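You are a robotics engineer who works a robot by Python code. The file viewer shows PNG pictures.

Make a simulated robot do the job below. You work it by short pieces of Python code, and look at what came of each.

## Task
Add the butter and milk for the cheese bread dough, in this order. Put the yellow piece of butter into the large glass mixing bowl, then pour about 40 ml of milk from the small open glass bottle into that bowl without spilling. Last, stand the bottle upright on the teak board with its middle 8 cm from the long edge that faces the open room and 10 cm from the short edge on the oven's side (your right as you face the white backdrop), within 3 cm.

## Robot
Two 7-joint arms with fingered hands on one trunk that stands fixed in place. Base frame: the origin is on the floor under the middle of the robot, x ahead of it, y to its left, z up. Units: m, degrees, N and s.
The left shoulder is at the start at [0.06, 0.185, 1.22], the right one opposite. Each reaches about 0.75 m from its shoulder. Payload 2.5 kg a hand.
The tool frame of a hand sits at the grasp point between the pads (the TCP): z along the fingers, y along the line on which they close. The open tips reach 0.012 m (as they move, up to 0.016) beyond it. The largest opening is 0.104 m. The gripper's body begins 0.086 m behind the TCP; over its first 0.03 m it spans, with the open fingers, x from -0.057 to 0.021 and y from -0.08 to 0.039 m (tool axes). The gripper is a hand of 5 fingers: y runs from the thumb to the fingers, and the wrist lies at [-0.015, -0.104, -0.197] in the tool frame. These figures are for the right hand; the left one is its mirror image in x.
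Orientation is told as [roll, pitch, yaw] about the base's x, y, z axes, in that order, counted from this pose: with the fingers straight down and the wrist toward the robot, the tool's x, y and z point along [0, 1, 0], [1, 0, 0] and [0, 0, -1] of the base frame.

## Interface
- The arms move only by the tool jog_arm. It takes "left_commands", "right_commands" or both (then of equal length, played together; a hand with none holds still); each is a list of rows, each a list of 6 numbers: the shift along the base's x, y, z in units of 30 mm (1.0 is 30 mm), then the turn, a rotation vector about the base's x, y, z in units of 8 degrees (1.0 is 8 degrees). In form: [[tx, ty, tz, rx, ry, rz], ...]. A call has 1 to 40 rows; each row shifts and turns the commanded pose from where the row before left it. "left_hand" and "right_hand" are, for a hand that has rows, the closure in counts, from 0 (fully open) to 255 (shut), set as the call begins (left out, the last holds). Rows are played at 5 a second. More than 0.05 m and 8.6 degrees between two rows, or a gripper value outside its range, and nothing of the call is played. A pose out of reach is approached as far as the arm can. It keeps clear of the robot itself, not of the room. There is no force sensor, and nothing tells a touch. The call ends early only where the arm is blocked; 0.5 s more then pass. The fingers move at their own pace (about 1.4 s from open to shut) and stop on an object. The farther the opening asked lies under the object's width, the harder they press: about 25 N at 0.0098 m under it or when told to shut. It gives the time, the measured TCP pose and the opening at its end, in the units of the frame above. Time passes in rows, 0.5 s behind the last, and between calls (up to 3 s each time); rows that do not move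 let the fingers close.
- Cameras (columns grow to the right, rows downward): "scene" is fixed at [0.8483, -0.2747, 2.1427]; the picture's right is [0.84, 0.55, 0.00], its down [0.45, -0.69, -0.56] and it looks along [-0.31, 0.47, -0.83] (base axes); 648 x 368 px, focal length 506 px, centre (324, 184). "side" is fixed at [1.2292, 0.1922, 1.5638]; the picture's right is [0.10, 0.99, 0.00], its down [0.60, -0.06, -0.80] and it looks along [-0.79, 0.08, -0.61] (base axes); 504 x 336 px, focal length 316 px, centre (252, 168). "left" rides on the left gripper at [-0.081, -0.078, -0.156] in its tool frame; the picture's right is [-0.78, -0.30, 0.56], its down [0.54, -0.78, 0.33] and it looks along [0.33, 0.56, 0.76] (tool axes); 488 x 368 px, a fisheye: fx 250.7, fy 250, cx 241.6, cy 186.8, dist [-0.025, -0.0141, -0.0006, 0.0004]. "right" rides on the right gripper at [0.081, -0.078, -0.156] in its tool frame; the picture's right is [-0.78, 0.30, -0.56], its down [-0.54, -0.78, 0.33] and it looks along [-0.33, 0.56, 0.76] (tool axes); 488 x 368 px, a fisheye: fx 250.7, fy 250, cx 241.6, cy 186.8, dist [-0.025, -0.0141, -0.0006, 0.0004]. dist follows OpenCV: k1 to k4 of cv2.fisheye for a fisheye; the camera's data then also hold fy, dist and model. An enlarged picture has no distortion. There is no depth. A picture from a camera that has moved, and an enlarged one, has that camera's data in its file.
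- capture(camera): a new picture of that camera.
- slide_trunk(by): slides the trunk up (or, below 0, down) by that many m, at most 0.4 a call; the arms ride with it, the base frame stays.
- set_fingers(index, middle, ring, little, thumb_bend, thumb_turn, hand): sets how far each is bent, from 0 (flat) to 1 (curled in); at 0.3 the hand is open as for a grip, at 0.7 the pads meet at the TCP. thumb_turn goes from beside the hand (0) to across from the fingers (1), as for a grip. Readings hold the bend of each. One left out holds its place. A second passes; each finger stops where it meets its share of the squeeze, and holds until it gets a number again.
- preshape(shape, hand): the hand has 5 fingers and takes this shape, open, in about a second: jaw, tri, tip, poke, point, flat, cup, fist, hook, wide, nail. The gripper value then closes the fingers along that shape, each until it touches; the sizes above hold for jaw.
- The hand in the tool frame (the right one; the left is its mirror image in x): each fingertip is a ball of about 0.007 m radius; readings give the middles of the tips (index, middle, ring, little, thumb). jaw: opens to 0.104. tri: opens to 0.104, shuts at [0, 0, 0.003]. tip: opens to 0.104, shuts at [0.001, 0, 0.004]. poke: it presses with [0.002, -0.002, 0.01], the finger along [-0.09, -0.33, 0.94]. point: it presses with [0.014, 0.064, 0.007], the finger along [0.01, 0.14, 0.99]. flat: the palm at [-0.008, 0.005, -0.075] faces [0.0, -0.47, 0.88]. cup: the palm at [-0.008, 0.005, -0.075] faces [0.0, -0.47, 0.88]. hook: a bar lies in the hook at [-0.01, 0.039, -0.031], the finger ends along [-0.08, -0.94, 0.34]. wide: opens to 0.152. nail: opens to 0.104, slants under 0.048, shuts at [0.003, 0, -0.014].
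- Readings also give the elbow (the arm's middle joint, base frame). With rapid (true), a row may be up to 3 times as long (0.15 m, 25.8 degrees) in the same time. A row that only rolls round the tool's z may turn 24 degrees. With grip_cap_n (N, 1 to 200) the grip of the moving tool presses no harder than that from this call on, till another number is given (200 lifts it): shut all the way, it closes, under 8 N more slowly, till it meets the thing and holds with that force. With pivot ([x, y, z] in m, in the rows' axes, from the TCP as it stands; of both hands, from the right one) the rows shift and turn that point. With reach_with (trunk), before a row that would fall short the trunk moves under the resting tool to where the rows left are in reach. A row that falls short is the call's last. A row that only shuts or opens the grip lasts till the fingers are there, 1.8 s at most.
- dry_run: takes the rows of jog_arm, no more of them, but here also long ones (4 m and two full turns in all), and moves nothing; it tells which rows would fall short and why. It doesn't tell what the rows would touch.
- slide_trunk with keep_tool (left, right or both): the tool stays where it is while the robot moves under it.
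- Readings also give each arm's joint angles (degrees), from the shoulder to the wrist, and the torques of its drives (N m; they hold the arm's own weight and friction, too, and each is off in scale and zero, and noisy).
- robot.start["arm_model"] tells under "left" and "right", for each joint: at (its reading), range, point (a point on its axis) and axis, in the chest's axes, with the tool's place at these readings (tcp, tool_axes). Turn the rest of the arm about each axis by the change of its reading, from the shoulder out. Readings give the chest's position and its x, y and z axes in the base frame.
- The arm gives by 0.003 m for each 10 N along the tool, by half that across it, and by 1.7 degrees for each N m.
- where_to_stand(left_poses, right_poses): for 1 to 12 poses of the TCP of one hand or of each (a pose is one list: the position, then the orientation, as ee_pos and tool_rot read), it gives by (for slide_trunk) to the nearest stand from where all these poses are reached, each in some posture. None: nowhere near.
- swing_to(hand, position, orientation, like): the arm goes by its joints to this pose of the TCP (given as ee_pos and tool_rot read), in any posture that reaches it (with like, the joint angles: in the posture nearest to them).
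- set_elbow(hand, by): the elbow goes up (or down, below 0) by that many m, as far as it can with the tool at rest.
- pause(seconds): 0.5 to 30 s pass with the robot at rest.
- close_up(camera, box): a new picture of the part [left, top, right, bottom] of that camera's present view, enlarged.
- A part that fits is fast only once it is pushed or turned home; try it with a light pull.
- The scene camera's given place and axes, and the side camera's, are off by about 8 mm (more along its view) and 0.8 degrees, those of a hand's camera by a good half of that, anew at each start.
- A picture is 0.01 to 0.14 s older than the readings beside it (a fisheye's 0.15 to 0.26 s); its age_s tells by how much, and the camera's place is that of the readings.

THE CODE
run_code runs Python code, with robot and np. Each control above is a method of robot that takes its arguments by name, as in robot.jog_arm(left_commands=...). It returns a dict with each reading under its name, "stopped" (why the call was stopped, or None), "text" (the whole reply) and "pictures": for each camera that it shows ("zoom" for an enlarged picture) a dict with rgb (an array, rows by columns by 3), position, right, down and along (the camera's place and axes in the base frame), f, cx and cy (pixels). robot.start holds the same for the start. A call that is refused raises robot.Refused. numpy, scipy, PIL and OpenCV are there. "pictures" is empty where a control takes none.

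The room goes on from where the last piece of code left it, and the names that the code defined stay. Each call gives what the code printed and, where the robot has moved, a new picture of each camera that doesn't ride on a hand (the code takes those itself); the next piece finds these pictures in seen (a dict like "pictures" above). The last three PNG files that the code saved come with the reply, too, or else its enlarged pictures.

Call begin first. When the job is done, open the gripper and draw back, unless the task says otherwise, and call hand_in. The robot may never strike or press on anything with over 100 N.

Request:
begin()

```text
The code runs in /workdir/runs/start0.
time_s: 0.0
left_ee_pos: [0.2476, 0.3659, 1.2585]
left_tool_rot: [-0.1, 0.1, -0.1]
left_grip_width: 0.1035
left_shape: jaw
left_bend: [0.3, 0.3, 0.3, 0.3, 0.3, 0.97]
left_fingertips: [[-0.0066, 0.0574, 0.0038], [0.0113, 0.059, 0.004], [0.0283, 0.0599, 0.0002], [0.0431, 0.0565, -0.0196], [0.001, -0.0587, 0.0026]]
left_joint angles: [71.0, 111.4, -15.6, 115.1, 114.8, -99.8, 18.0]
left_joint torques: [0.79, 2.56, 2.99, -1.81, -0.22, 0.73, -0.01]
left_elbow: [-0.0206, 0.4381, 1.2701]
right_ee_pos: [0.323, 0.0276, 1.3146]
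right_tool_rot: [-0.1, 0.1, -0.1]
right_grip_width: 0.1035
right_shape: jaw
right_bend: [0.3, 0.3, 0.3, 0.3, 0.3, 0.97]
right_fingertips: [[0.0059, 0.0579, 0.0033], [-0.0111, 0.0593, 0.0045], [-0.027, 0.0583, 0.0005], [-0.0423, 0.0571, -0.0191], [-0.0002, -0.0588, 0.0024]]
right_joint angles: [148.4, 15.3, -85.8, 94.9, -68.4, 97.6, -98.1]
right_joint torques: [6.39, 1.47, 2.29, -3.53, -0.74, -0.21, -0.05]
right_elbow: [0.1996, -0.2383, 1.4489]
trunk travel left (down, up): [-0.775, 0.075]
chest position: [0.0018, 0.0026, 1.2207]
chest axes: [[1.0, 0.0004, -0.0017], [-0.0004, 1.0, -0.0019], [0.0017, 0.0019, 1.0]]
at 0 s; pictures: scene, side
```

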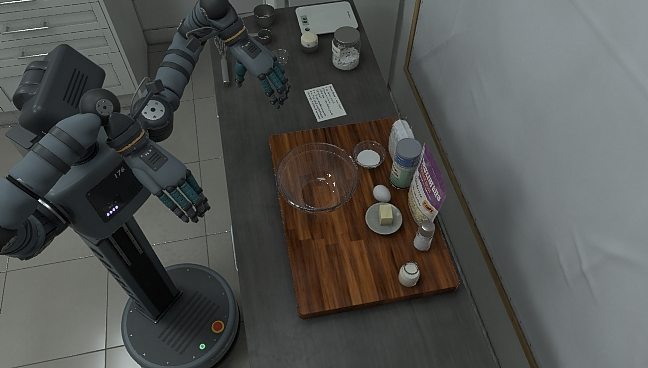

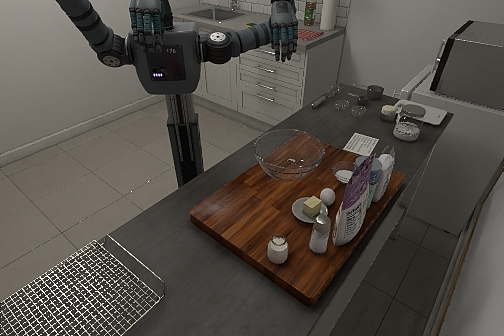

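```python
import json
print(robot.start.keys())
print(robot.start['arm_model'])
for c,p in robot.start['pictures'].items():
    print(c,{k:v for k,v in p.items() if k!='rgb'})
from PIL import Image
a=robot.close_up(camera='scene',box=[250,100,480,330])
Image.fromarray(a['pictures']['zoom']['rgb']).save('a.png')
print({k:v for k,v in a['pictures']['zoom'].items() if k!='rgb'}, a['pictures']['zoom']['rgb'].shape)
b=robot.close_up(camera='side',box=[180,110,420,320])
Image.fromarray(b['pictures']['zoom']['rgb']).save('b.png')
print({k:v for k,v in b['pictures']['zoom'].items() if k!='rgb'}, b['pictures']['zoom']['rgb'].shape)
```

```text
dict_keys(['stopped', 'text', 'time_s', 'left_ee_pos', 'left_tool_rot', 'left_grip_width', 'left_shape', 'left_bend', 'left_fingertips', 'left_joint angles', 'left_joint torques', 'left_elbow', 'right_ee_pos', 'right_tool_rot', 'right_grip_width', 'right_shape', 'right_bend', 'right_fingertips', 'right_joint angles', 'right_joint torques', 'right_elbow', 'trunk travel left (down, up)', 'chest position', 'chest axes', 'pictures', 'arm_model'])
{'left': {'at': [70.97, 111.38, -15.63, 115.05, 114.83, -99.81, 18.0], 'range': [[-66.0, 170.0], [-23.0, 147.0], [-147.0, 147.0], [2.0, 144.0], [-164.0, 164.0], [-115.0, 115.0], [-172.0, 172.0]], 'point': [[0.0579, 0.1225, 0.0003], [0.0579, 0.1827, 0.0004], [0.03, 0.2581, 0.0101], [-0.0242, 0.4359, 0.0494], [0.0268, 0.4286, 0.1158], [0.1385, 0.3754, 0.2373], [0.1717, 0.3755, 0.1935]], 'axis': [[0.0, -1.0, -0.0019], [0.3245, -0.0018, 0.9459], [0.3449, -0.9309, -0.1201], [0.7608, 0.3522, -0.5451], [-0.6441, 0.3066, -0.7008], [-0.2471, -0.9504, -0.1887], [-0.6036, -0.0014, 0.7973]], 'slides': [False, False, False, False, False, False, False], 'tcp': [0.2433, 0.3608, 0.0403], 'tool_axes': [[0.0008, 1.0, 0.0023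], [1.0, -0.0008, 0.0023], [0.0023, 0.0023, -1.0]]}, 'right': {'at': [148.41, 15.26, -85.77, 94.92, -68.43, 97.62, -98.09], 'range': [[-66.0, 170.0], [-23.0, 147.0], [-147.0, 147.0], [2.0, 144.0], [-164.0, 164.0], [-115.0, 115.0], [-172.0, 172.0]], 'point': [[0.0579, -0.1271, -0.0002], [0.0579, -0.1873, -0.0003], [0.0988, -0.2088, 0.0663], [0.1955, -0.2396, 0.2269], [0.2082, -0.1632, 0.2595], [0.2135, 0.0068, 0.2929], [0.2467, 0.007, 0.2491]], 'axis': [[0.0, -1.0, -0.0019], [0.8527, 0.001, -0.5225], [0.504, -0.2648, 0.8221], [-0.8605, -0.0721, 0.5044], [0.0308, 0.9808, 0.1927], [-0.7893, 0.1421, -0.5973], [0.6037, 0.0024, -0.7972]], 'slides': [False, False, False, False, False, False, False], 'tcp': [0.3185, 0.0224, 0.096], 'tool_axes': [[-0.0003, 1.0, 0.0028], [1.0, 0.0003, 0.0024], [0.0024, 0.0028, -1.0]]}}
scene {'position': array([ 0.8483, -0.2747,  2.1427]), 'right': array([0.8379, 0.5458, 0.    ]), 'down': array([ 0.4506, -0.6919, -0.5642]), 'along': array([-0.3079,  0.4727, -0.8257]), 'f': 505.5, 'cx': 324.0, 'cy': 184.0, 'age_s': 0.068}
right {'position': array([0.2447, 0.1089, 1.471 ]), 'right': array([ 0.2977, -0.7752,  0.5572]), 'down': array([-0.778 , -0.5352, -0.3291]), 'along': array([ 0.5534, -0.3355, -0.7624]), 'f': 250.7, 'cx': 241.6, 'cy': 186.8, 'fy': 250.0, 'dist': array([-0.025 , -0.0141, -0.0006,  0.0004]), 'model': 'fisheye', 'age_s': 0.176}
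left {'position': array([0.1702, 0.2848, 1.4141]), 'right': array([-0.2968, -0.7768, -0.5553]), 'down': array([-0.7764,  0.535 , -0.3332]), 'along': array([ 0.556 ,  0.3323, -0.762 ]), 'f': 250.7, 'cx': 241.6, 'cy': 186.8, 'fy': 250.0, 'dist': array([-0.025 , -0.0141, -0.0006,  0.0004]), 'model': 'fisheye', 'age_s': 0.228}
side {'position': array([1.2292, 0.1922, 1.5638]), 'right': array([0.1015, 0.9948, 0.    ]), 'down': array([ 0.6031, -0.0615, -0.7953]), 'along': array([-0.7912,  0.0807, -0.6062]), 'f': 316.1, 'cx': 252.0, 'cy': 168.0, 'age_s': 0.091}
{'position': array([ 0.8483, -0.2747,  2.1427]), 'right': array([0.8379, 0.5458, 0.    ]), 'down': array([ 0.4506, -0.6919, -0.5642]), 'along': array([-0.3079,  0.4727, -0.8257]), 'f': 808.9, 'cx': 258.4, 'cy': 134.4, 'age_s': 0.068} (368, 648, 3)
{'position': array([1.2292, 0.1922, 1.5638]), 'right': array([0.1015, 0.9948, 0.    ]), 'down': array([ 0.6031, -0.0615, -0.7953]), 'along': array([-0.7912,  0.0807, -0.6062]), 'f': 505.8, 'cx': 175.2, 'cy': 92.8, 'age_s': 0.091} (336, 504, 3)
at 0 s; pictures: a.png, b.png
```

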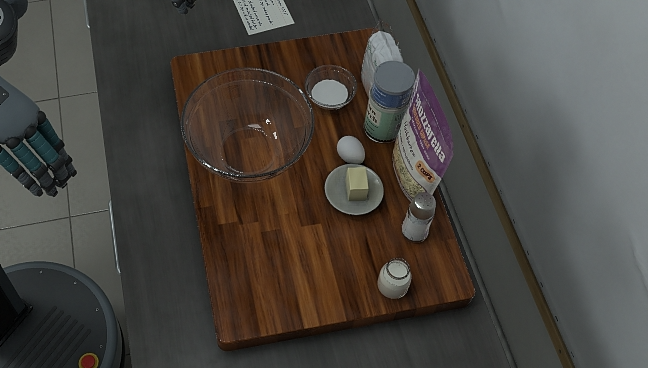

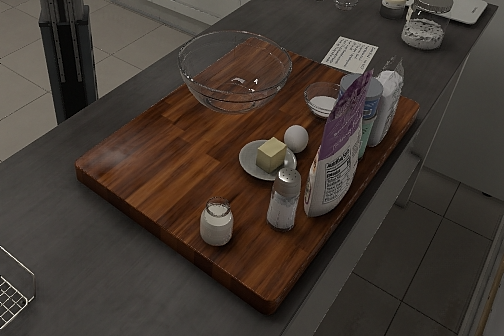

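```python
import cv2, pickle
from scipy.spatial.transform import Rotation as Rot
np.set_printoptions(precision=4,suppress=True)
def ray(p,u,v):
    if p.get('model')=='fisheye':
        K=np.array([[p['f'],0,p['cx']],[0,p['fy'],p['cy']],[0,0,1.]])
        xy=cv2.fisheye.undistortPoints(np.array([[[u,v]]],float),K,np.array(p['dist'],float).reshape(4,1))[0,0]
    else:
        xy=[(u-p['cx'])/p['f'],(v-p['cy'])/p.get('fy',p['f'])]
    d=p['right']*xy[0]+p['down']*xy[1]+p['along']
    return np.array(p['position']),d/np.linalg.norm(d)
def onz(p,u,v,z):
    o,d=ray(p,u,v); return o+d*(z-o[2])/d[2]
def tri(*obs):
    A=np.zeros((3,3));b=np.zeros(3);R=[]
    for p,u,v in obs:
        o,d=ray(p,u,v);M=np.eye(3)-np.outer(d,d);A+=M;b+=M@o;R.append((o,M))
    x=np.linalg.solve(A,b)
    return x,[round(float(np.linalg.norm(M@(x-o))),4) for o,M in R]
def proj(p,X):
    X=np.atleast_2d(np.array(X,float))-p['position']
    c=np.stack([X@p['right'],X@p['down'],X@p['along']],1)
    if p.get('model')=='fisheye':
        r=np.hypot(c[:,0],c[:,1]);th=np.arctan2(r,c[:,2]);k=p['dist']
        td=th*(1+k[0]*th**2+k[1]*th**4+k[2]*th**6+k[3]*th**8)
        s=td/np.maximum(r,1e-9)
        return np.stack([p['f']*c[:,0]*s+p['cx'],p['fy']*c[:,1]*s+p['cy']],1)
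    return np.stack([p['f']*c[:,0]/c[:,2]+p['cx'],p.get('fy',p['f'])*c[:,1]/c[:,2]+p['cy']],1)
def zoom(cam,box,name=None,sc=1):
    p=robot.close_up(camera=cam,box=box)['pictures']['zoom']
    if name: save(p,name,sc)
    return p
def save(p,name,sc=1):
    im=Image.fromarray(p['rgb'] if isinstance(p,dict) else p)
    if sc!=1: im=im.resize((int(im.width*sc),int(im.height*sc)),Image.LANCZOS)
    im.save(name)
A0=a['pictures']['zoom'];B0=b['pictures']['zoom']
A1=zoom('scene',[345,180,453,300],'a1.png',2)
B1=zoom('side',[255,185,345,275],'b1.png',2)
B2=zoom('side',[240,120,345,190],'b2.png',2)
```

```text
at 0 s; pictures: a1.png, b1.png, b2.png
```

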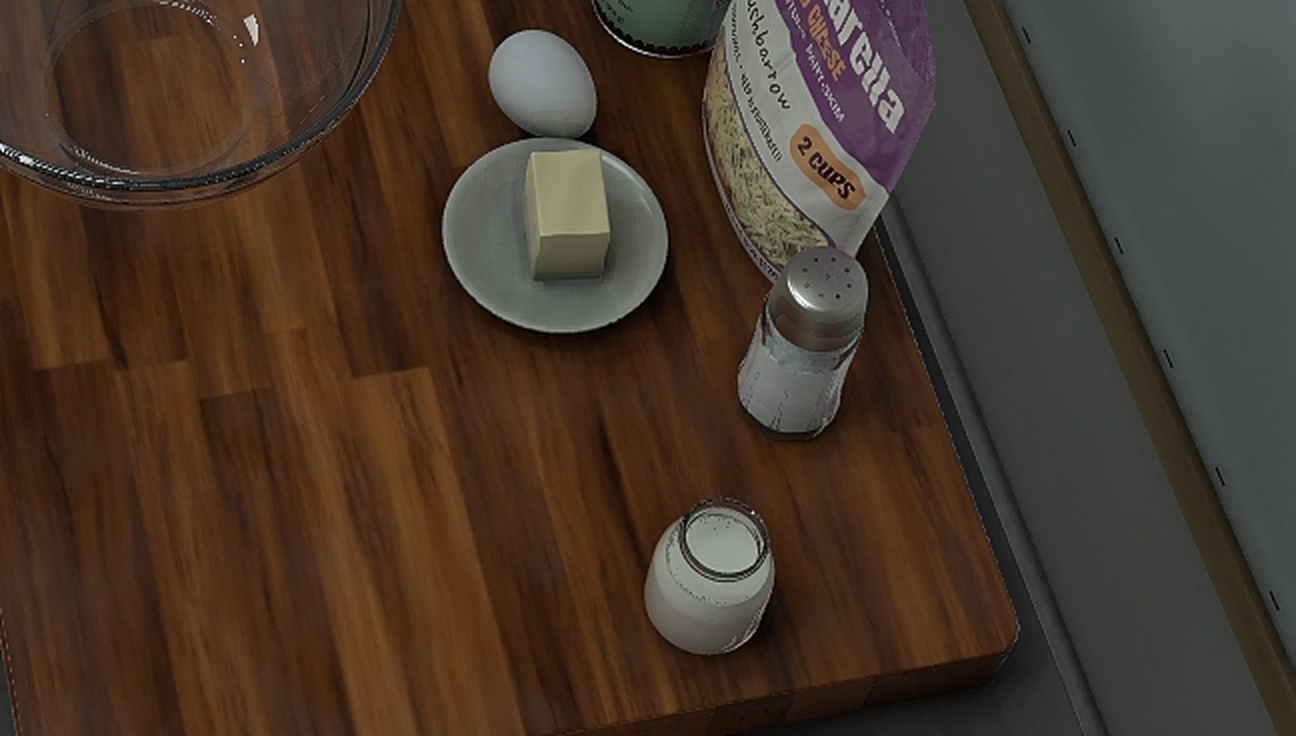

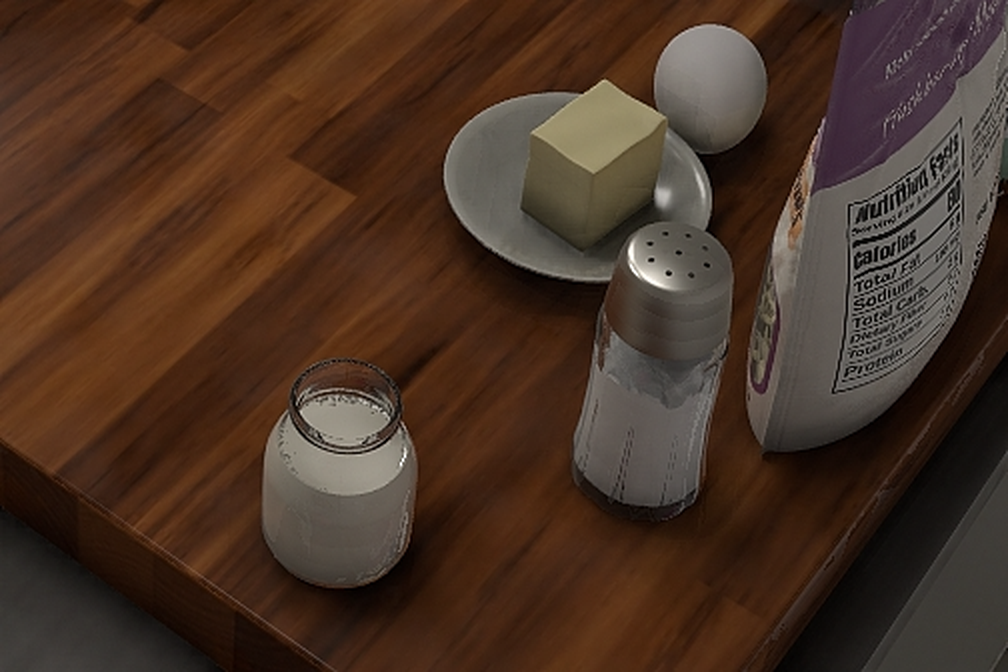

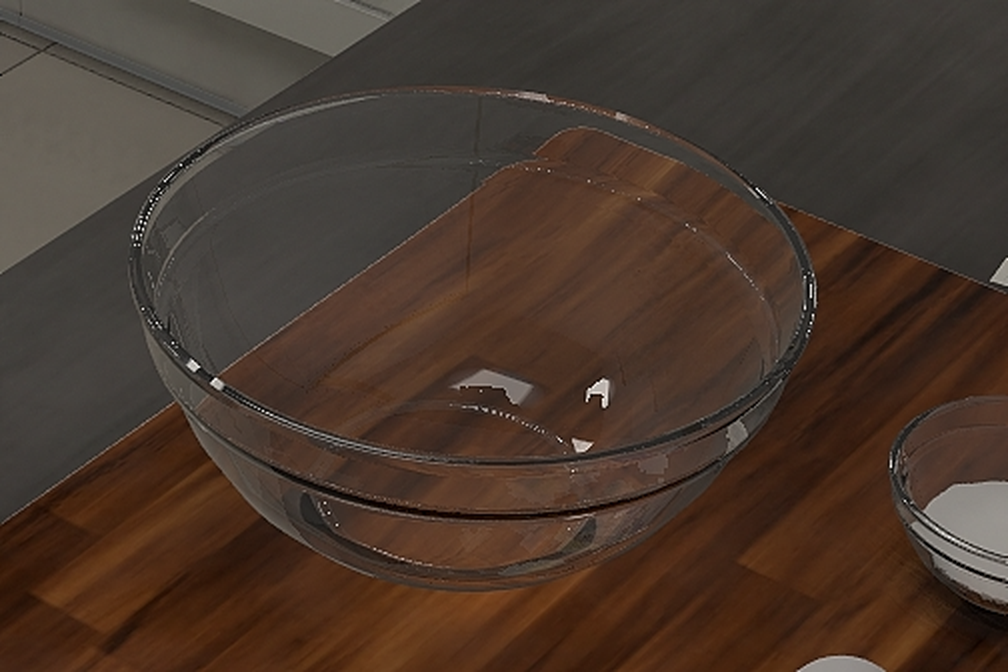

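```python
for (ua,va),(ub,vb) in [((530,152),(604,79)),((601,150),(668,117)),((610,232),(594,172)),((540,235),(531,132)),((603,276),(582,250)),((533,279),(521,207)),((724,539),(346,403)),((826,278),(680,256)),((543,83),(710,88)),((555,235),(578,186))]:
    print(tri((A1,ua/2,va/2),(B1,ub/2,vb/2)))
A2=zoom('scene',[280,270,388,331],'a2.png',2)
A3=zoom('scene',[260,120,390,220],'a3.png',2)
B3=zoom('side',[180,180,264,236],'b3.png',2)
```

```text
(array([0.57  , 0.4381, 0.944 ]), [0.0004, 0.0004])
(array([0.5972, 0.4551, 0.9473]), [0.0008, 0.0008])
(array([0.621 , 0.4207, 0.945 ]), [0.0007, 0.0007])
(array([0.595 , 0.4034, 0.9426]), [0.0006, 0.0006])
(array([0.6222, 0.4208, 0.9053]), [0.0002, 0.0002])
(array([0.5955, 0.4034, 0.9031]), [0.0004, 0.0004])
(array([0.7345, 0.307 , 0.9629]), [0.0012, 0.0012])
(array([0.7192, 0.4167, 1.0037]), [0.0009, 0.0009])
(array([0.55  , 0.4908, 0.9164]), [0.0001, 0.0001])
(array([0.594 , 0.4253, 0.9107]), [0.0007, 0.0007])
at 0 s; pictures: a2.png, a3.png, b3.png
```

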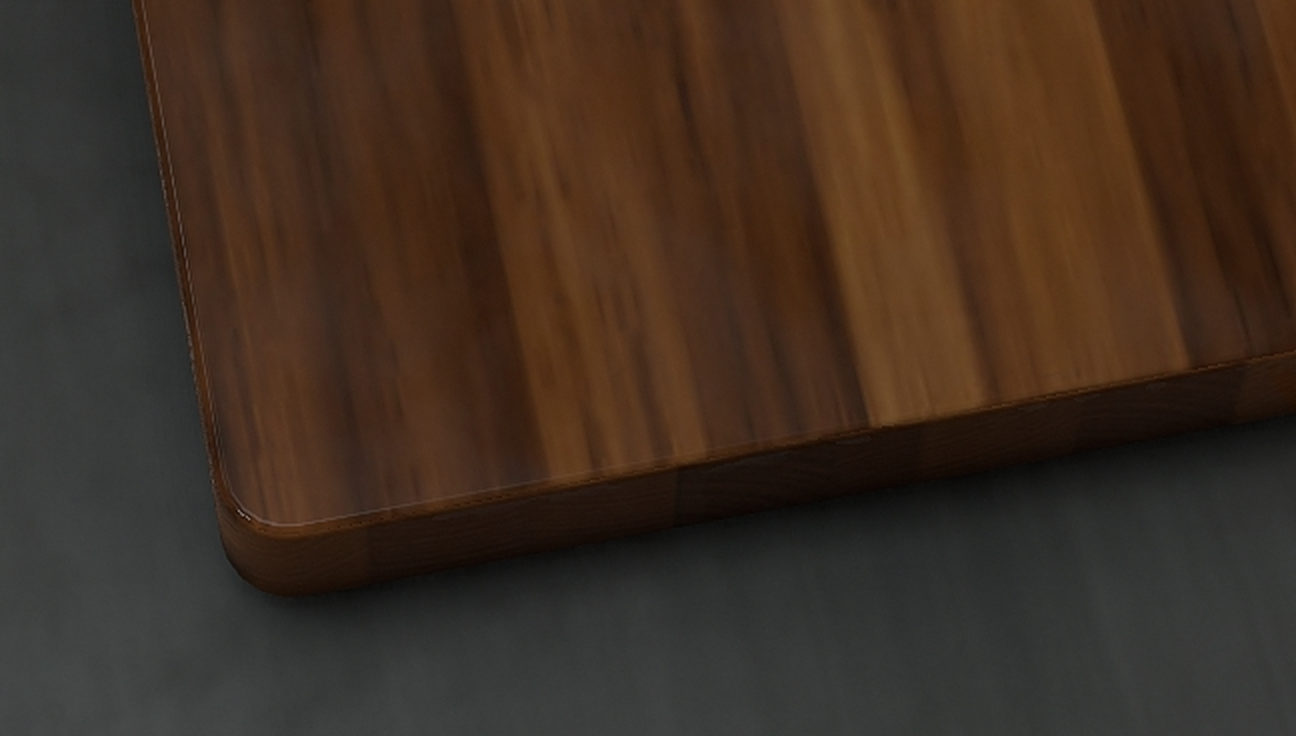

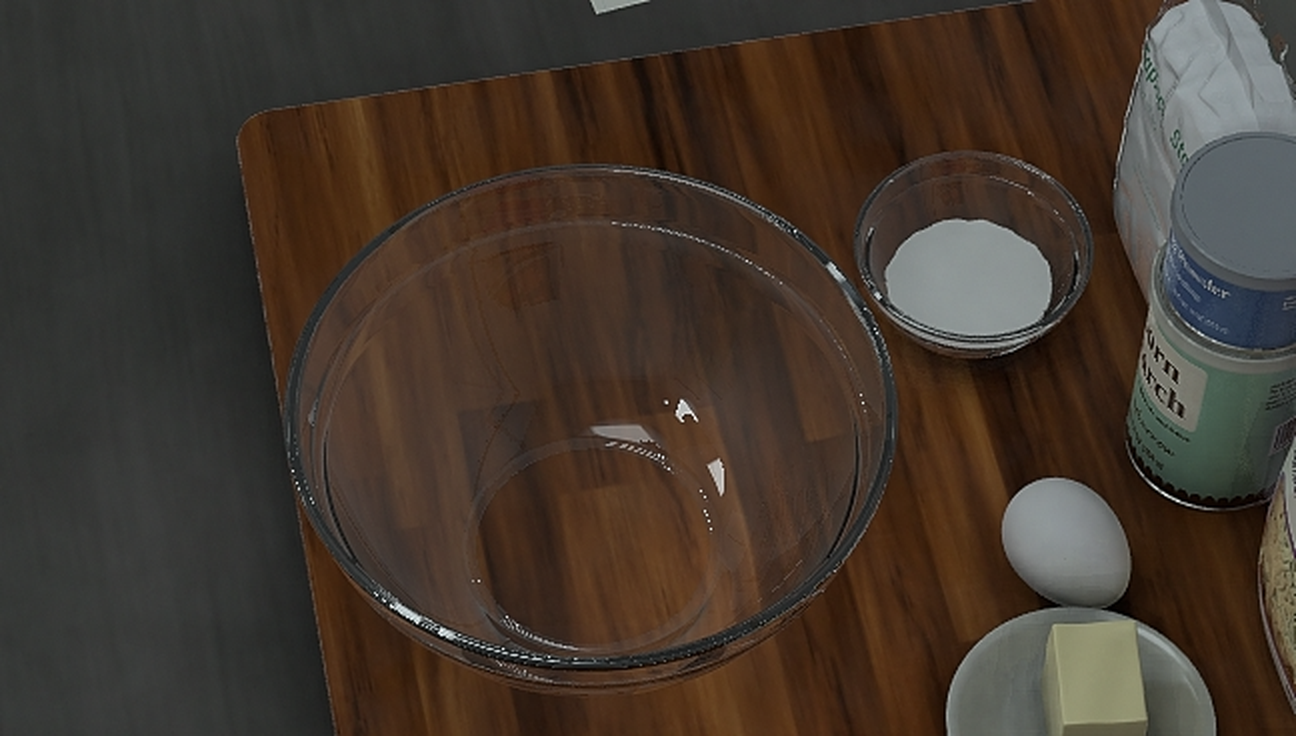

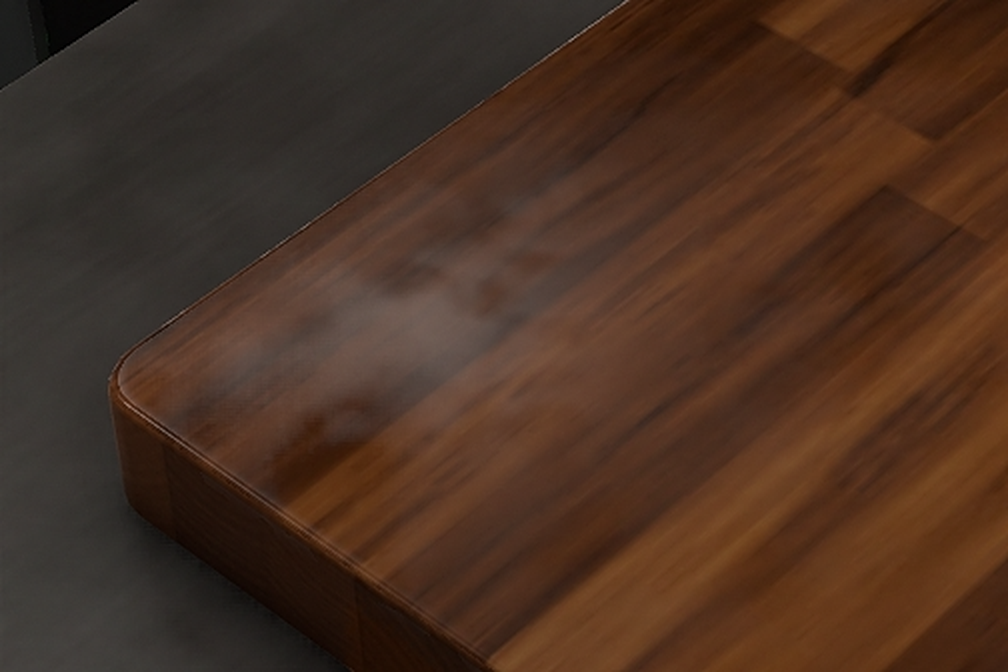

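```python
print(tri((A1,353/2,378/2),(B1,290/2,156/2)), tri((A1,428/2,367/2),(B1,355/2,198/2)))
print(tri((A2,877/2,427/2),(B3,492/2,660/2)),tri((A2,678/2,468/2),(B3,356/2,577/2)),tri((A2,366/2,522/2),(B3,166/2,440/2)))
from scipy.optimize import least_squares
def circ_fit(obs,x0):
    def res(x):
        r=[]
        for p,pts in obs:
            for u,v in pts:
                q=onz(p,u,v,x[2]); r.append(np.hypot(*(q[:2]-x[:2]))-x[3])
        return r
    s=least_squares(res,x0); return s.x,np.abs(s.fun).max()
bowlA=np.array([(285,430),(590,164),(899,410),(600,668),(400,218),(800,228),(380,600),(820,587)])/2
bowlB=np.array([(128,262),(450,87),(817,290),(500,466),(230,125),(700,150),(220,393),(740,415)])/2
print('bowl',circ_fit([(A3,bowlA),(B2,bowlB)],[.42,.4,1.0,.11]))
mA=np.array([(679,537),(724,497),(770,541),(725,582)])/2; mB=np.array([(289,402),(346,359),(402,405),(346,452)])/2
print('mouth',circ_fit([(A1,mA),(B1,mB)],[.73,.3,.96,.015]))
zb=0.892
for nm,p,pts in [('A2 long',A2,[(133,0),(210,470)]),('A2 short',A2,[(366,528),(1290,356)]),('B3 long',B3,[(135,345),(627,0)]),('B3 short',B3,[(166,443),(490,668)]),('A3 long',A3,[(238,150),(335,730)]),('A3 far short',A3,[(270,108),(1030,2)]),('A1 far',A1,[(1017,620),(880,235)])]:
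    print(nm,[onz(p,u/2,v/2,zb)[:2] for u,v in pts])
```

```text
(array([0.5508, 0.3191, 0.8952]), [0.001, 0.001]) (array([0.5767, 0.3417, 0.8955]), [0.0004, 0.0004])
(array([0.6511, 0.165 , 0.897 ]), [0.0018, 0.0018]) (array([0.6201, 0.1344, 0.8943]), [0.0013, 0.0013]) (array([0.5708, 0.0884, 0.8937]), [0.0013, 0.0013])
bowl (array([0.3884, 0.3978, 0.9956, 0.1161]), np.float64(0.001946241832976342))
mouth (array([0.7347, 0.3068, 0.9629, 0.0189]), np.float64(0.0015168569383230343))
A2 long [array([0.4602, 0.1592]), array([0.5368, 0.0791])]
A2 short [array([0.5718, 0.0867]), array([0.7177, 0.2273])]
B3 long [array([0.5344, 0.08  ]), array([0.4114, 0.2093])]
B3 short [array([0.5691, 0.0892]), array([0.6477, 0.1658])]
A3 long [array([0.1442, 0.4872]), array([0.3489, 0.2743])]
A3 far short [array([0.1418, 0.5138]), array([0.3892, 0.748 ])]
A1 far [array([0.8519, 0.3757]), array([0.7176, 0.5179])]
at 0 s; pictures: none, as the robot has not moved
```

```python
R0=np.array([[0,1,0],[1,0,0],[0,0,-1.]]).T
def rpy2R(r): return Rot.from_euler('xyz',r,degrees=True).as_matrix()@R0
def R2rpy(R): return Rot.from_matrix(R@R0.T).as_euler('xyz',degrees=True)
S=dict(robot.start)
def upd(r):
    for k,v in r.items():
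        if k not in('pictures',): S[k]=v
    if r.get('stopped'): print('STOPPED',r['stopped'])
    return r
def pose(h='left'): return np.array(S[h+'_ee_pos'],float),rpy2R(S[h+'_tool_rot'])
def st(h='left'):
    print('t',S['time_s'],h,S[h+'_ee_pos'],S[h+'_tool_rot'],'w',S[h+'_grip_width'],'q',S[h+'_joint angles'],'elb',S[h+'_elbow'],'chest',S['chest position'])
AM=robot.start['arm_model']
def fk(h,q,chest=None):
    m=AM[h]; T=np.eye(4); pts=[]
    for i in range(7):
        pt=np.array(m['point'][i]); pts.append(T[:3,:3]@pt+T[:3,3])
        ax=np.array(m['axis'][i]);ax=ax/np.linalg.norm(ax)
        Rr=Rot.from_rotvec(ax*np.radians(q[i]-m['at'][i])).as_matrix()
        Ti=np.eye(4);Ti[:3,:3]=Rr;Ti[:3,3]=pt-Rr@pt;T=T@Ti
    c=np.array(S['chest position'] if chest is None else chest);C=np.array(S['chest axes']).T
    p=C@(T[:3,:3]@np.array(m['tcp'])+T[:3,3])+c
    R=C@T[:3,:3]@np.array(m['tool_axes']).T
    return p,R,np.array(pts)@C.T+c
def ik(h,p,R,q0,chest=None,w=1e-4):
    rg=np.array(AM[h]['range']);q0=np.clip(np.array(q0,float),rg[:,0]+1.1,rg[:,1]-1.1)
    def res(q):
        pp,RR,_=fk(h,q,chest)
        return np.r_[(pp-p)*10,Rot.from_matrix(RR@R.T).as_rotvec(),(q-q0)*w]
    s=least_squares(res,q0,bounds=(rg[:,0]+1,rg[:,1]-1))
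    return s.x,np.linalg.norm(s.fun[:3])/10,np.degrees(np.linalg.norm(s.fun[3:6]))
print(fk('left',S['left_joint angles']))
def rows_between(p0,Ra,p1,Rb,v=0.02,w=5.0,n=None,ease=True):
    dp=np.array(p1)-p0; rv=np.degrees(Rot.from_matrix(Rb@Ra.T).as_rotvec())
    if n is None: n=int(max(1,np.ceil(np.linalg.norm(dp)/v),np.ceil(np.linalg.norm(rv)/w)))
    wt=np.ones(n)
    if ease and n>=3: wt=np.r_[0.3,0.7,np.ones(n-1),0.7,0.3]
    wt=wt/wt.sum()
    return [list(np.r_[dp*k/0.03,rv*k/8]) for k in wt]
def play(h,rows,**kw):
    r=None
    for i in range(0,len(rows),40):
        r=upd(robot.jog_arm(**{h+'_commands':[[float(x) for x in row] for row in rows[i:i+40]]},**kw))
        if r.get('stopped'): break
    return r
def move(p1=None,R1=None,h='left',v=0.02,w=5.0,dry=False,**kw):
    p0,Ra=pose(h)
    p1=p0 if p1 is None else np.array(p1,float); R1=Ra if R1 is None else R1
    rows=rows_between(p0,Ra,p1,R1,v,w)
    if dry:
        r=robot.dry_run(**{h+'_commands':[[float(x) for x in row] for row in rows[:40]]}); print(r['text']); return r
    r=play(h,rows,**kw); st(h); return r
def cap(cam,name=None,sc=2):
    p=robot.capture(camera=cam)['pictures'][cam]
    if name: save(p,name,sc)
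    return p
L0=cap('left','l.png'); Rr0=cap('right','r.png')
for nm,(ua,va),(ub,vb) in [('bag top near',(452,152),(351,135)),('bag top far',(419,70),(373,69)),('can',(394,77),(361,88))]:
    print(nm,tri((A0,ua,va),(B0,ub,vb)))
print('bag bottom',[onz(A1,u/2,v/2,0.9) for u,v in [(705,130),(730,220),(775,280)]],onz(B1,765/2,452/2,0.895))
```

```text
(array([0.245 , 0.3636, 1.26  ]), array([[ 0.0003,  1.    ,  0.0016],
       [ 1.    , -0.0003,  0.0017],
       [ 0.0017,  0.0016, -1.    ]]), array([[ 0.0597,  0.1251,  1.2207],
       [ 0.0596,  0.1853,  1.2207],
       [ 0.0317,  0.2607,  1.2303],
       [-0.0226,  0.4385,  1.2693],
       [ 0.0285,  0.4313,  1.3357],
       [ 0.1403,  0.3783,  1.4571],
       [ 0.1735,  0.3783,  1.4133]]))
bag top near (array([0.7227, 0.4871, 1.0747]), [0.0098, 0.0098])
bag top far (array([0.6146, 0.5639, 1.115 ]), [0.001, 0.001])
can (array([0.5699, 0.5808, 1.0449]), [0.0011, 0.0011])
bag bottom [array([0.6235, 0.5198, 0.9   ]), array([0.6563, 0.4821, 0.9   ]), array([0.6885, 0.4648, 0.9   ])] [0.7145 0.4649 0.895 ]
at 0 s; pictures: l.png, r.png
```

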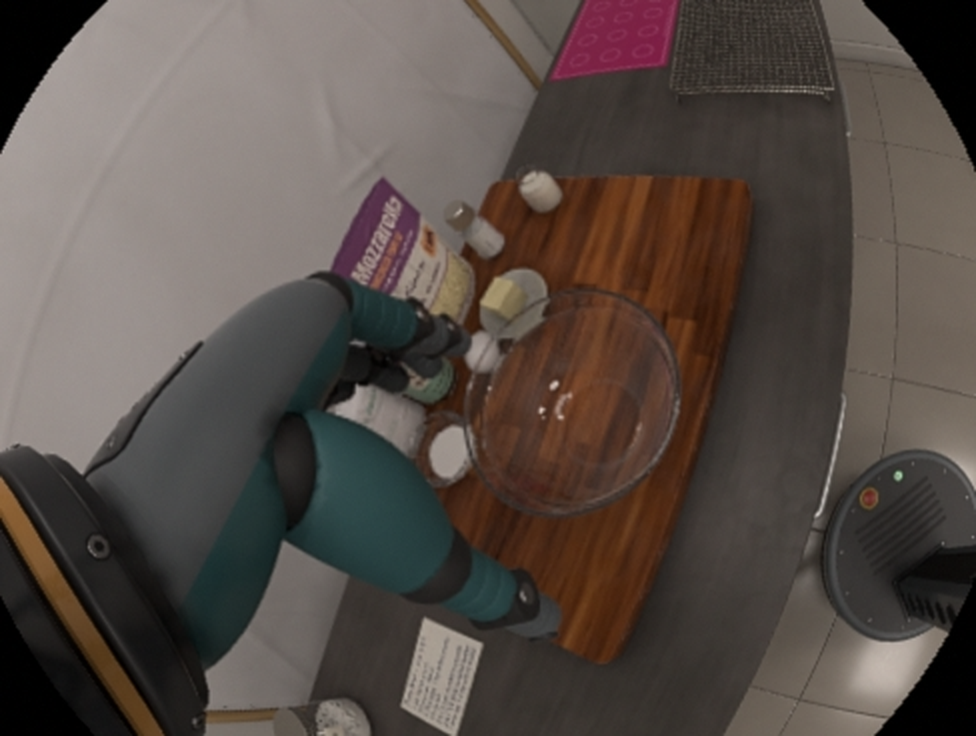

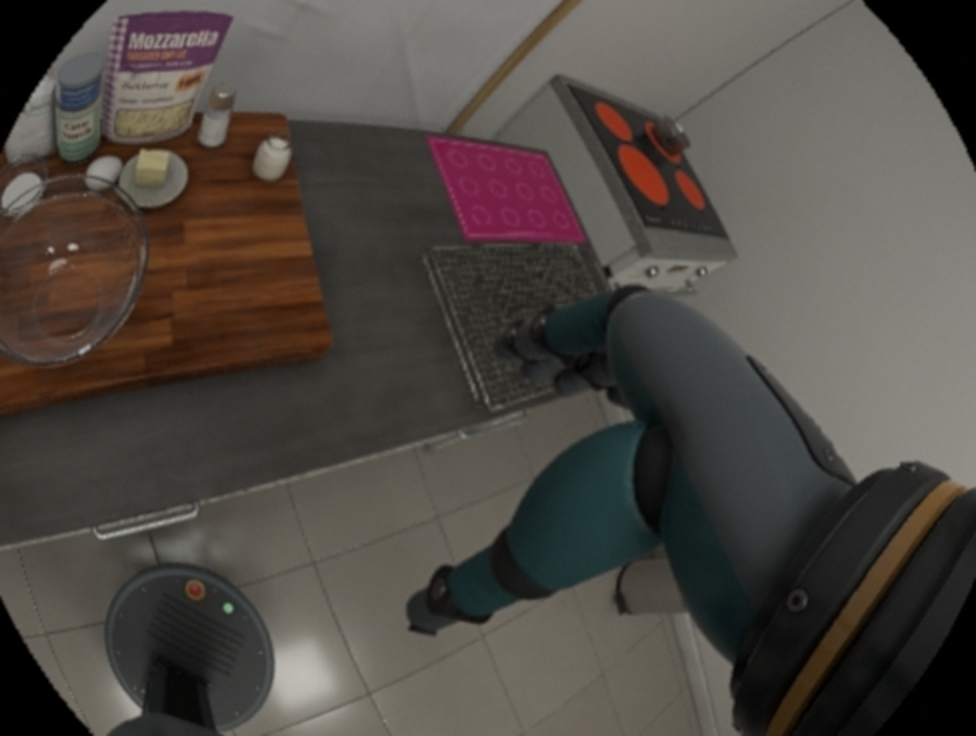

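```python
Rb=rpy2R([0,0,33])
r=move([0.55,0.40,1.15],Rb,dry=True)
r=move([0.55,0.40,1.15],Rb,left_hand=100)
print(S['left_fingertips'])
L1=cap('left','l.png')
```

```text
every row is in reach
left fingertips at the last pose, as now bent (base frame): [[0.601, 0.425, 1.148], [0.592, 0.44, 1.147], [0.584, 0.455, 1.151], [0.573, 0.466, 1.17], [0.499, 0.366, 1.149]]
t 5.1 left [0.5481, 0.3985, 1.1501] [0.1, 0.0, 32.8] w 0.0642 q [-36.6, 135.7, 26.1, 74.6, 101.6, -55.9, 49.9] elb [0.1905, 0.3665, 1.3687] chest [0.0037, 0.0019, 1.2177]
[[-0.0063, 0.0376, 0.0037], [0.0109, 0.0381, 0.004], [0.0271, 0.0396, 0.0001], [0.0431, 0.0431, -0.0127], [0.0001, -0.0391, 0.0027]]
at 5 s; pictures: scene, side, l.png
```

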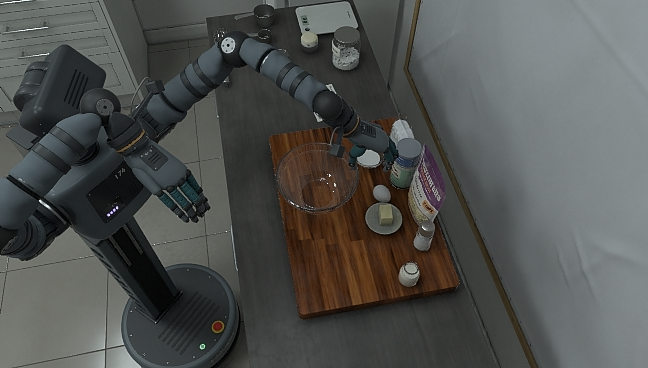

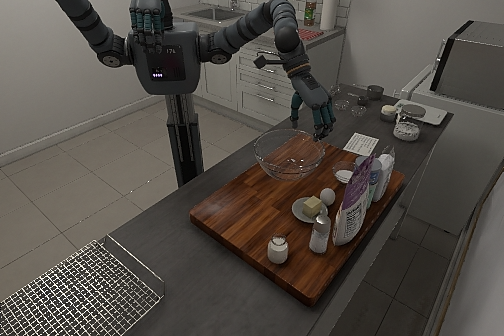

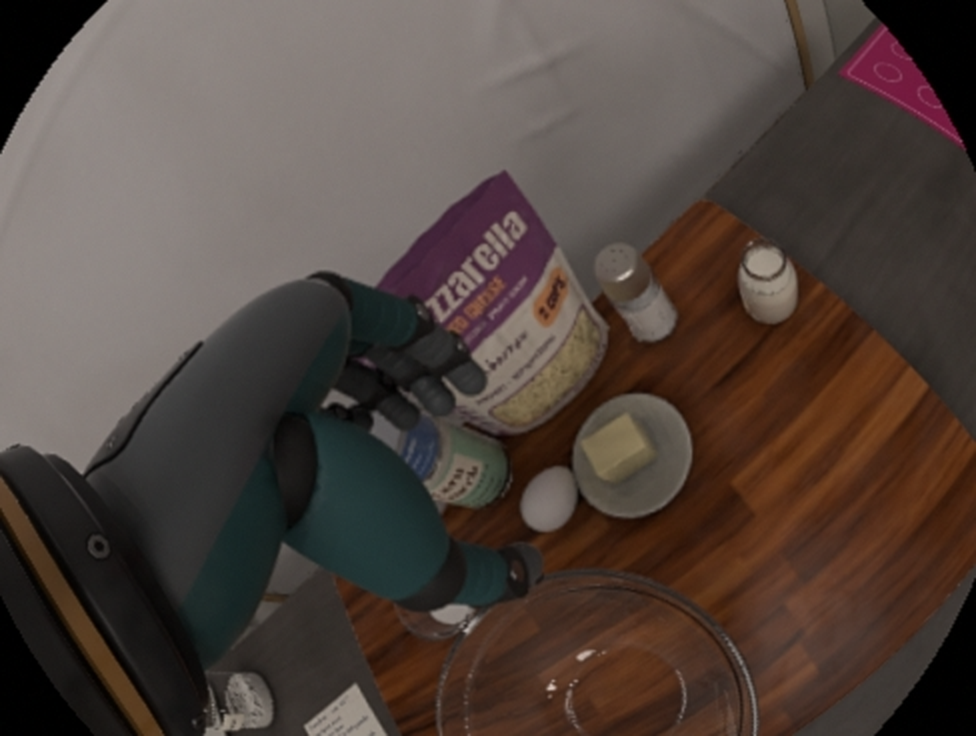

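```python
butter=np.array([[0.57,0.4381,0.944],[0.5972,0.4551,0.9473],[0.621,0.4207,0.945],[0.595,0.4034,0.9426]])
def overlay(p,pts,name,sc=2,col=(255,0,0)):
    im=cv2.resize(np.ascontiguousarray(p['rgb']),None,fx=sc,fy=sc,interpolation=cv2.INTER_CUBIC)
    for u,v in proj(p,pts):
        if abs(u)<5000 and abs(v)<5000: cv2.circle(im,(int(round(u*sc)),int(round(v*sc))),2,col,-1)
    Image.fromarray(im).save(name)
Z1=zoom('left',[270,100,420,270]); 
save(Z1,'z1.png',2)
print(proj(Z1,np.r_[butter,[[0.7347,0.3068,0.9629]]])*2)
r=move([0.592,0.427,1.04],Rb,dry=True)
```

```text
[[168.1231 741.0478]
 [127.5991 658.6452]
 [229.4732 598.3987]
 [275.8885 676.8528]
 [608.8263 230.517 ]]
every row is in reach
left fingertips at the last pose, as now bent (base frame): [[0.628, 0.443, 1.037], [0.618, 0.457, 1.037], [0.61, 0.471, 1.041], [0.604, 0.486, 1.053], [0.56, 0.406, 1.038]]
at 5 s; pictures: scene, side, z1.png
```

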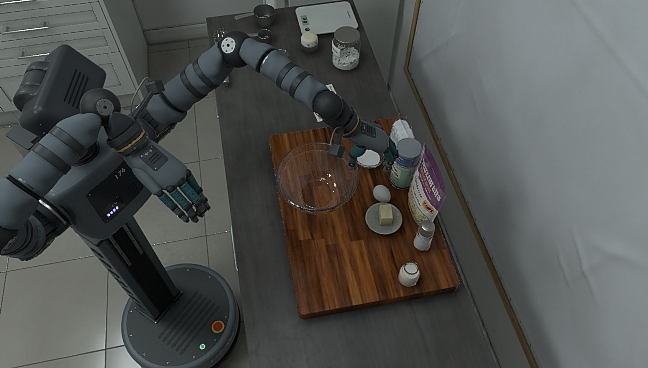

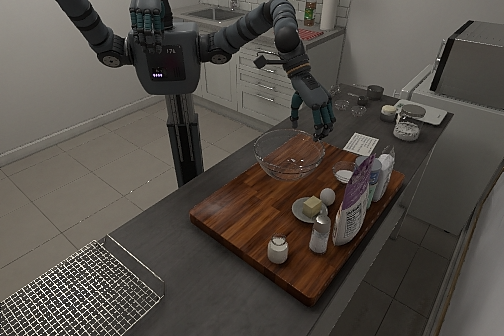

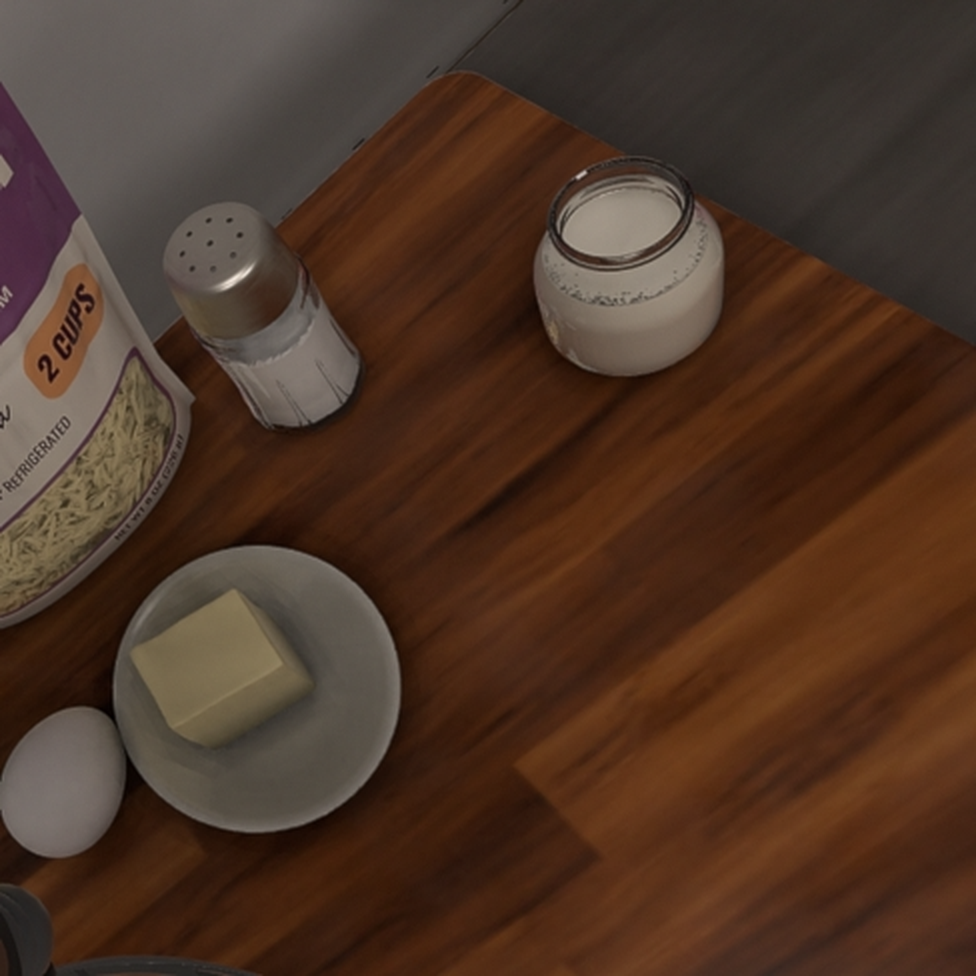

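```python
r=move([0.592,0.425,1.03],Rb,v=0.015)
def zoom_at(cam,X,half,name=None,sc=2,p=None):
    p=p or cap(cam)
    u,v=proj(p,X)[0];H,W=p['rgb'].shape[:2]
    box=[int(max(0,u-half)),int(max(0,v-half)),int(min(W,u+half)),int(min(H,v+half))]
    return zoom(cam,box,name,sc)
L2=cap('left','l.png')
Z2=zoom_at('left',butter.mean(0),60,'z2.png',p=L2)
print(proj(Z2,butter)*2)
Z2b=zoom_at('left',[0.7347,0.3068,0.93],40,'z2b.png',p=L2)
print(proj(Z2b,[0.7347,0.3068,0.9629])*2)
```

```text
t 7.9 left [0.5917, 0.4257, 1.0302] [0.0, 0.1, 33.3] w 0.0642 q [-60.7, 138.0, 28.9, 60.2, 102.0, -41.1, 49.3] elb [0.2504, 0.3544, 1.3046] chest [0.0042, 0.002, 1.2177]
[[366.1917 607.9509]
 [282.8488 407.0101]
 [513.9064 273.1874]
 [616.0344 466.2411]]
[[391.027  426.1009]]
at 8 s; pictures: scene, side, l.png, z2.png, z2b.png
```

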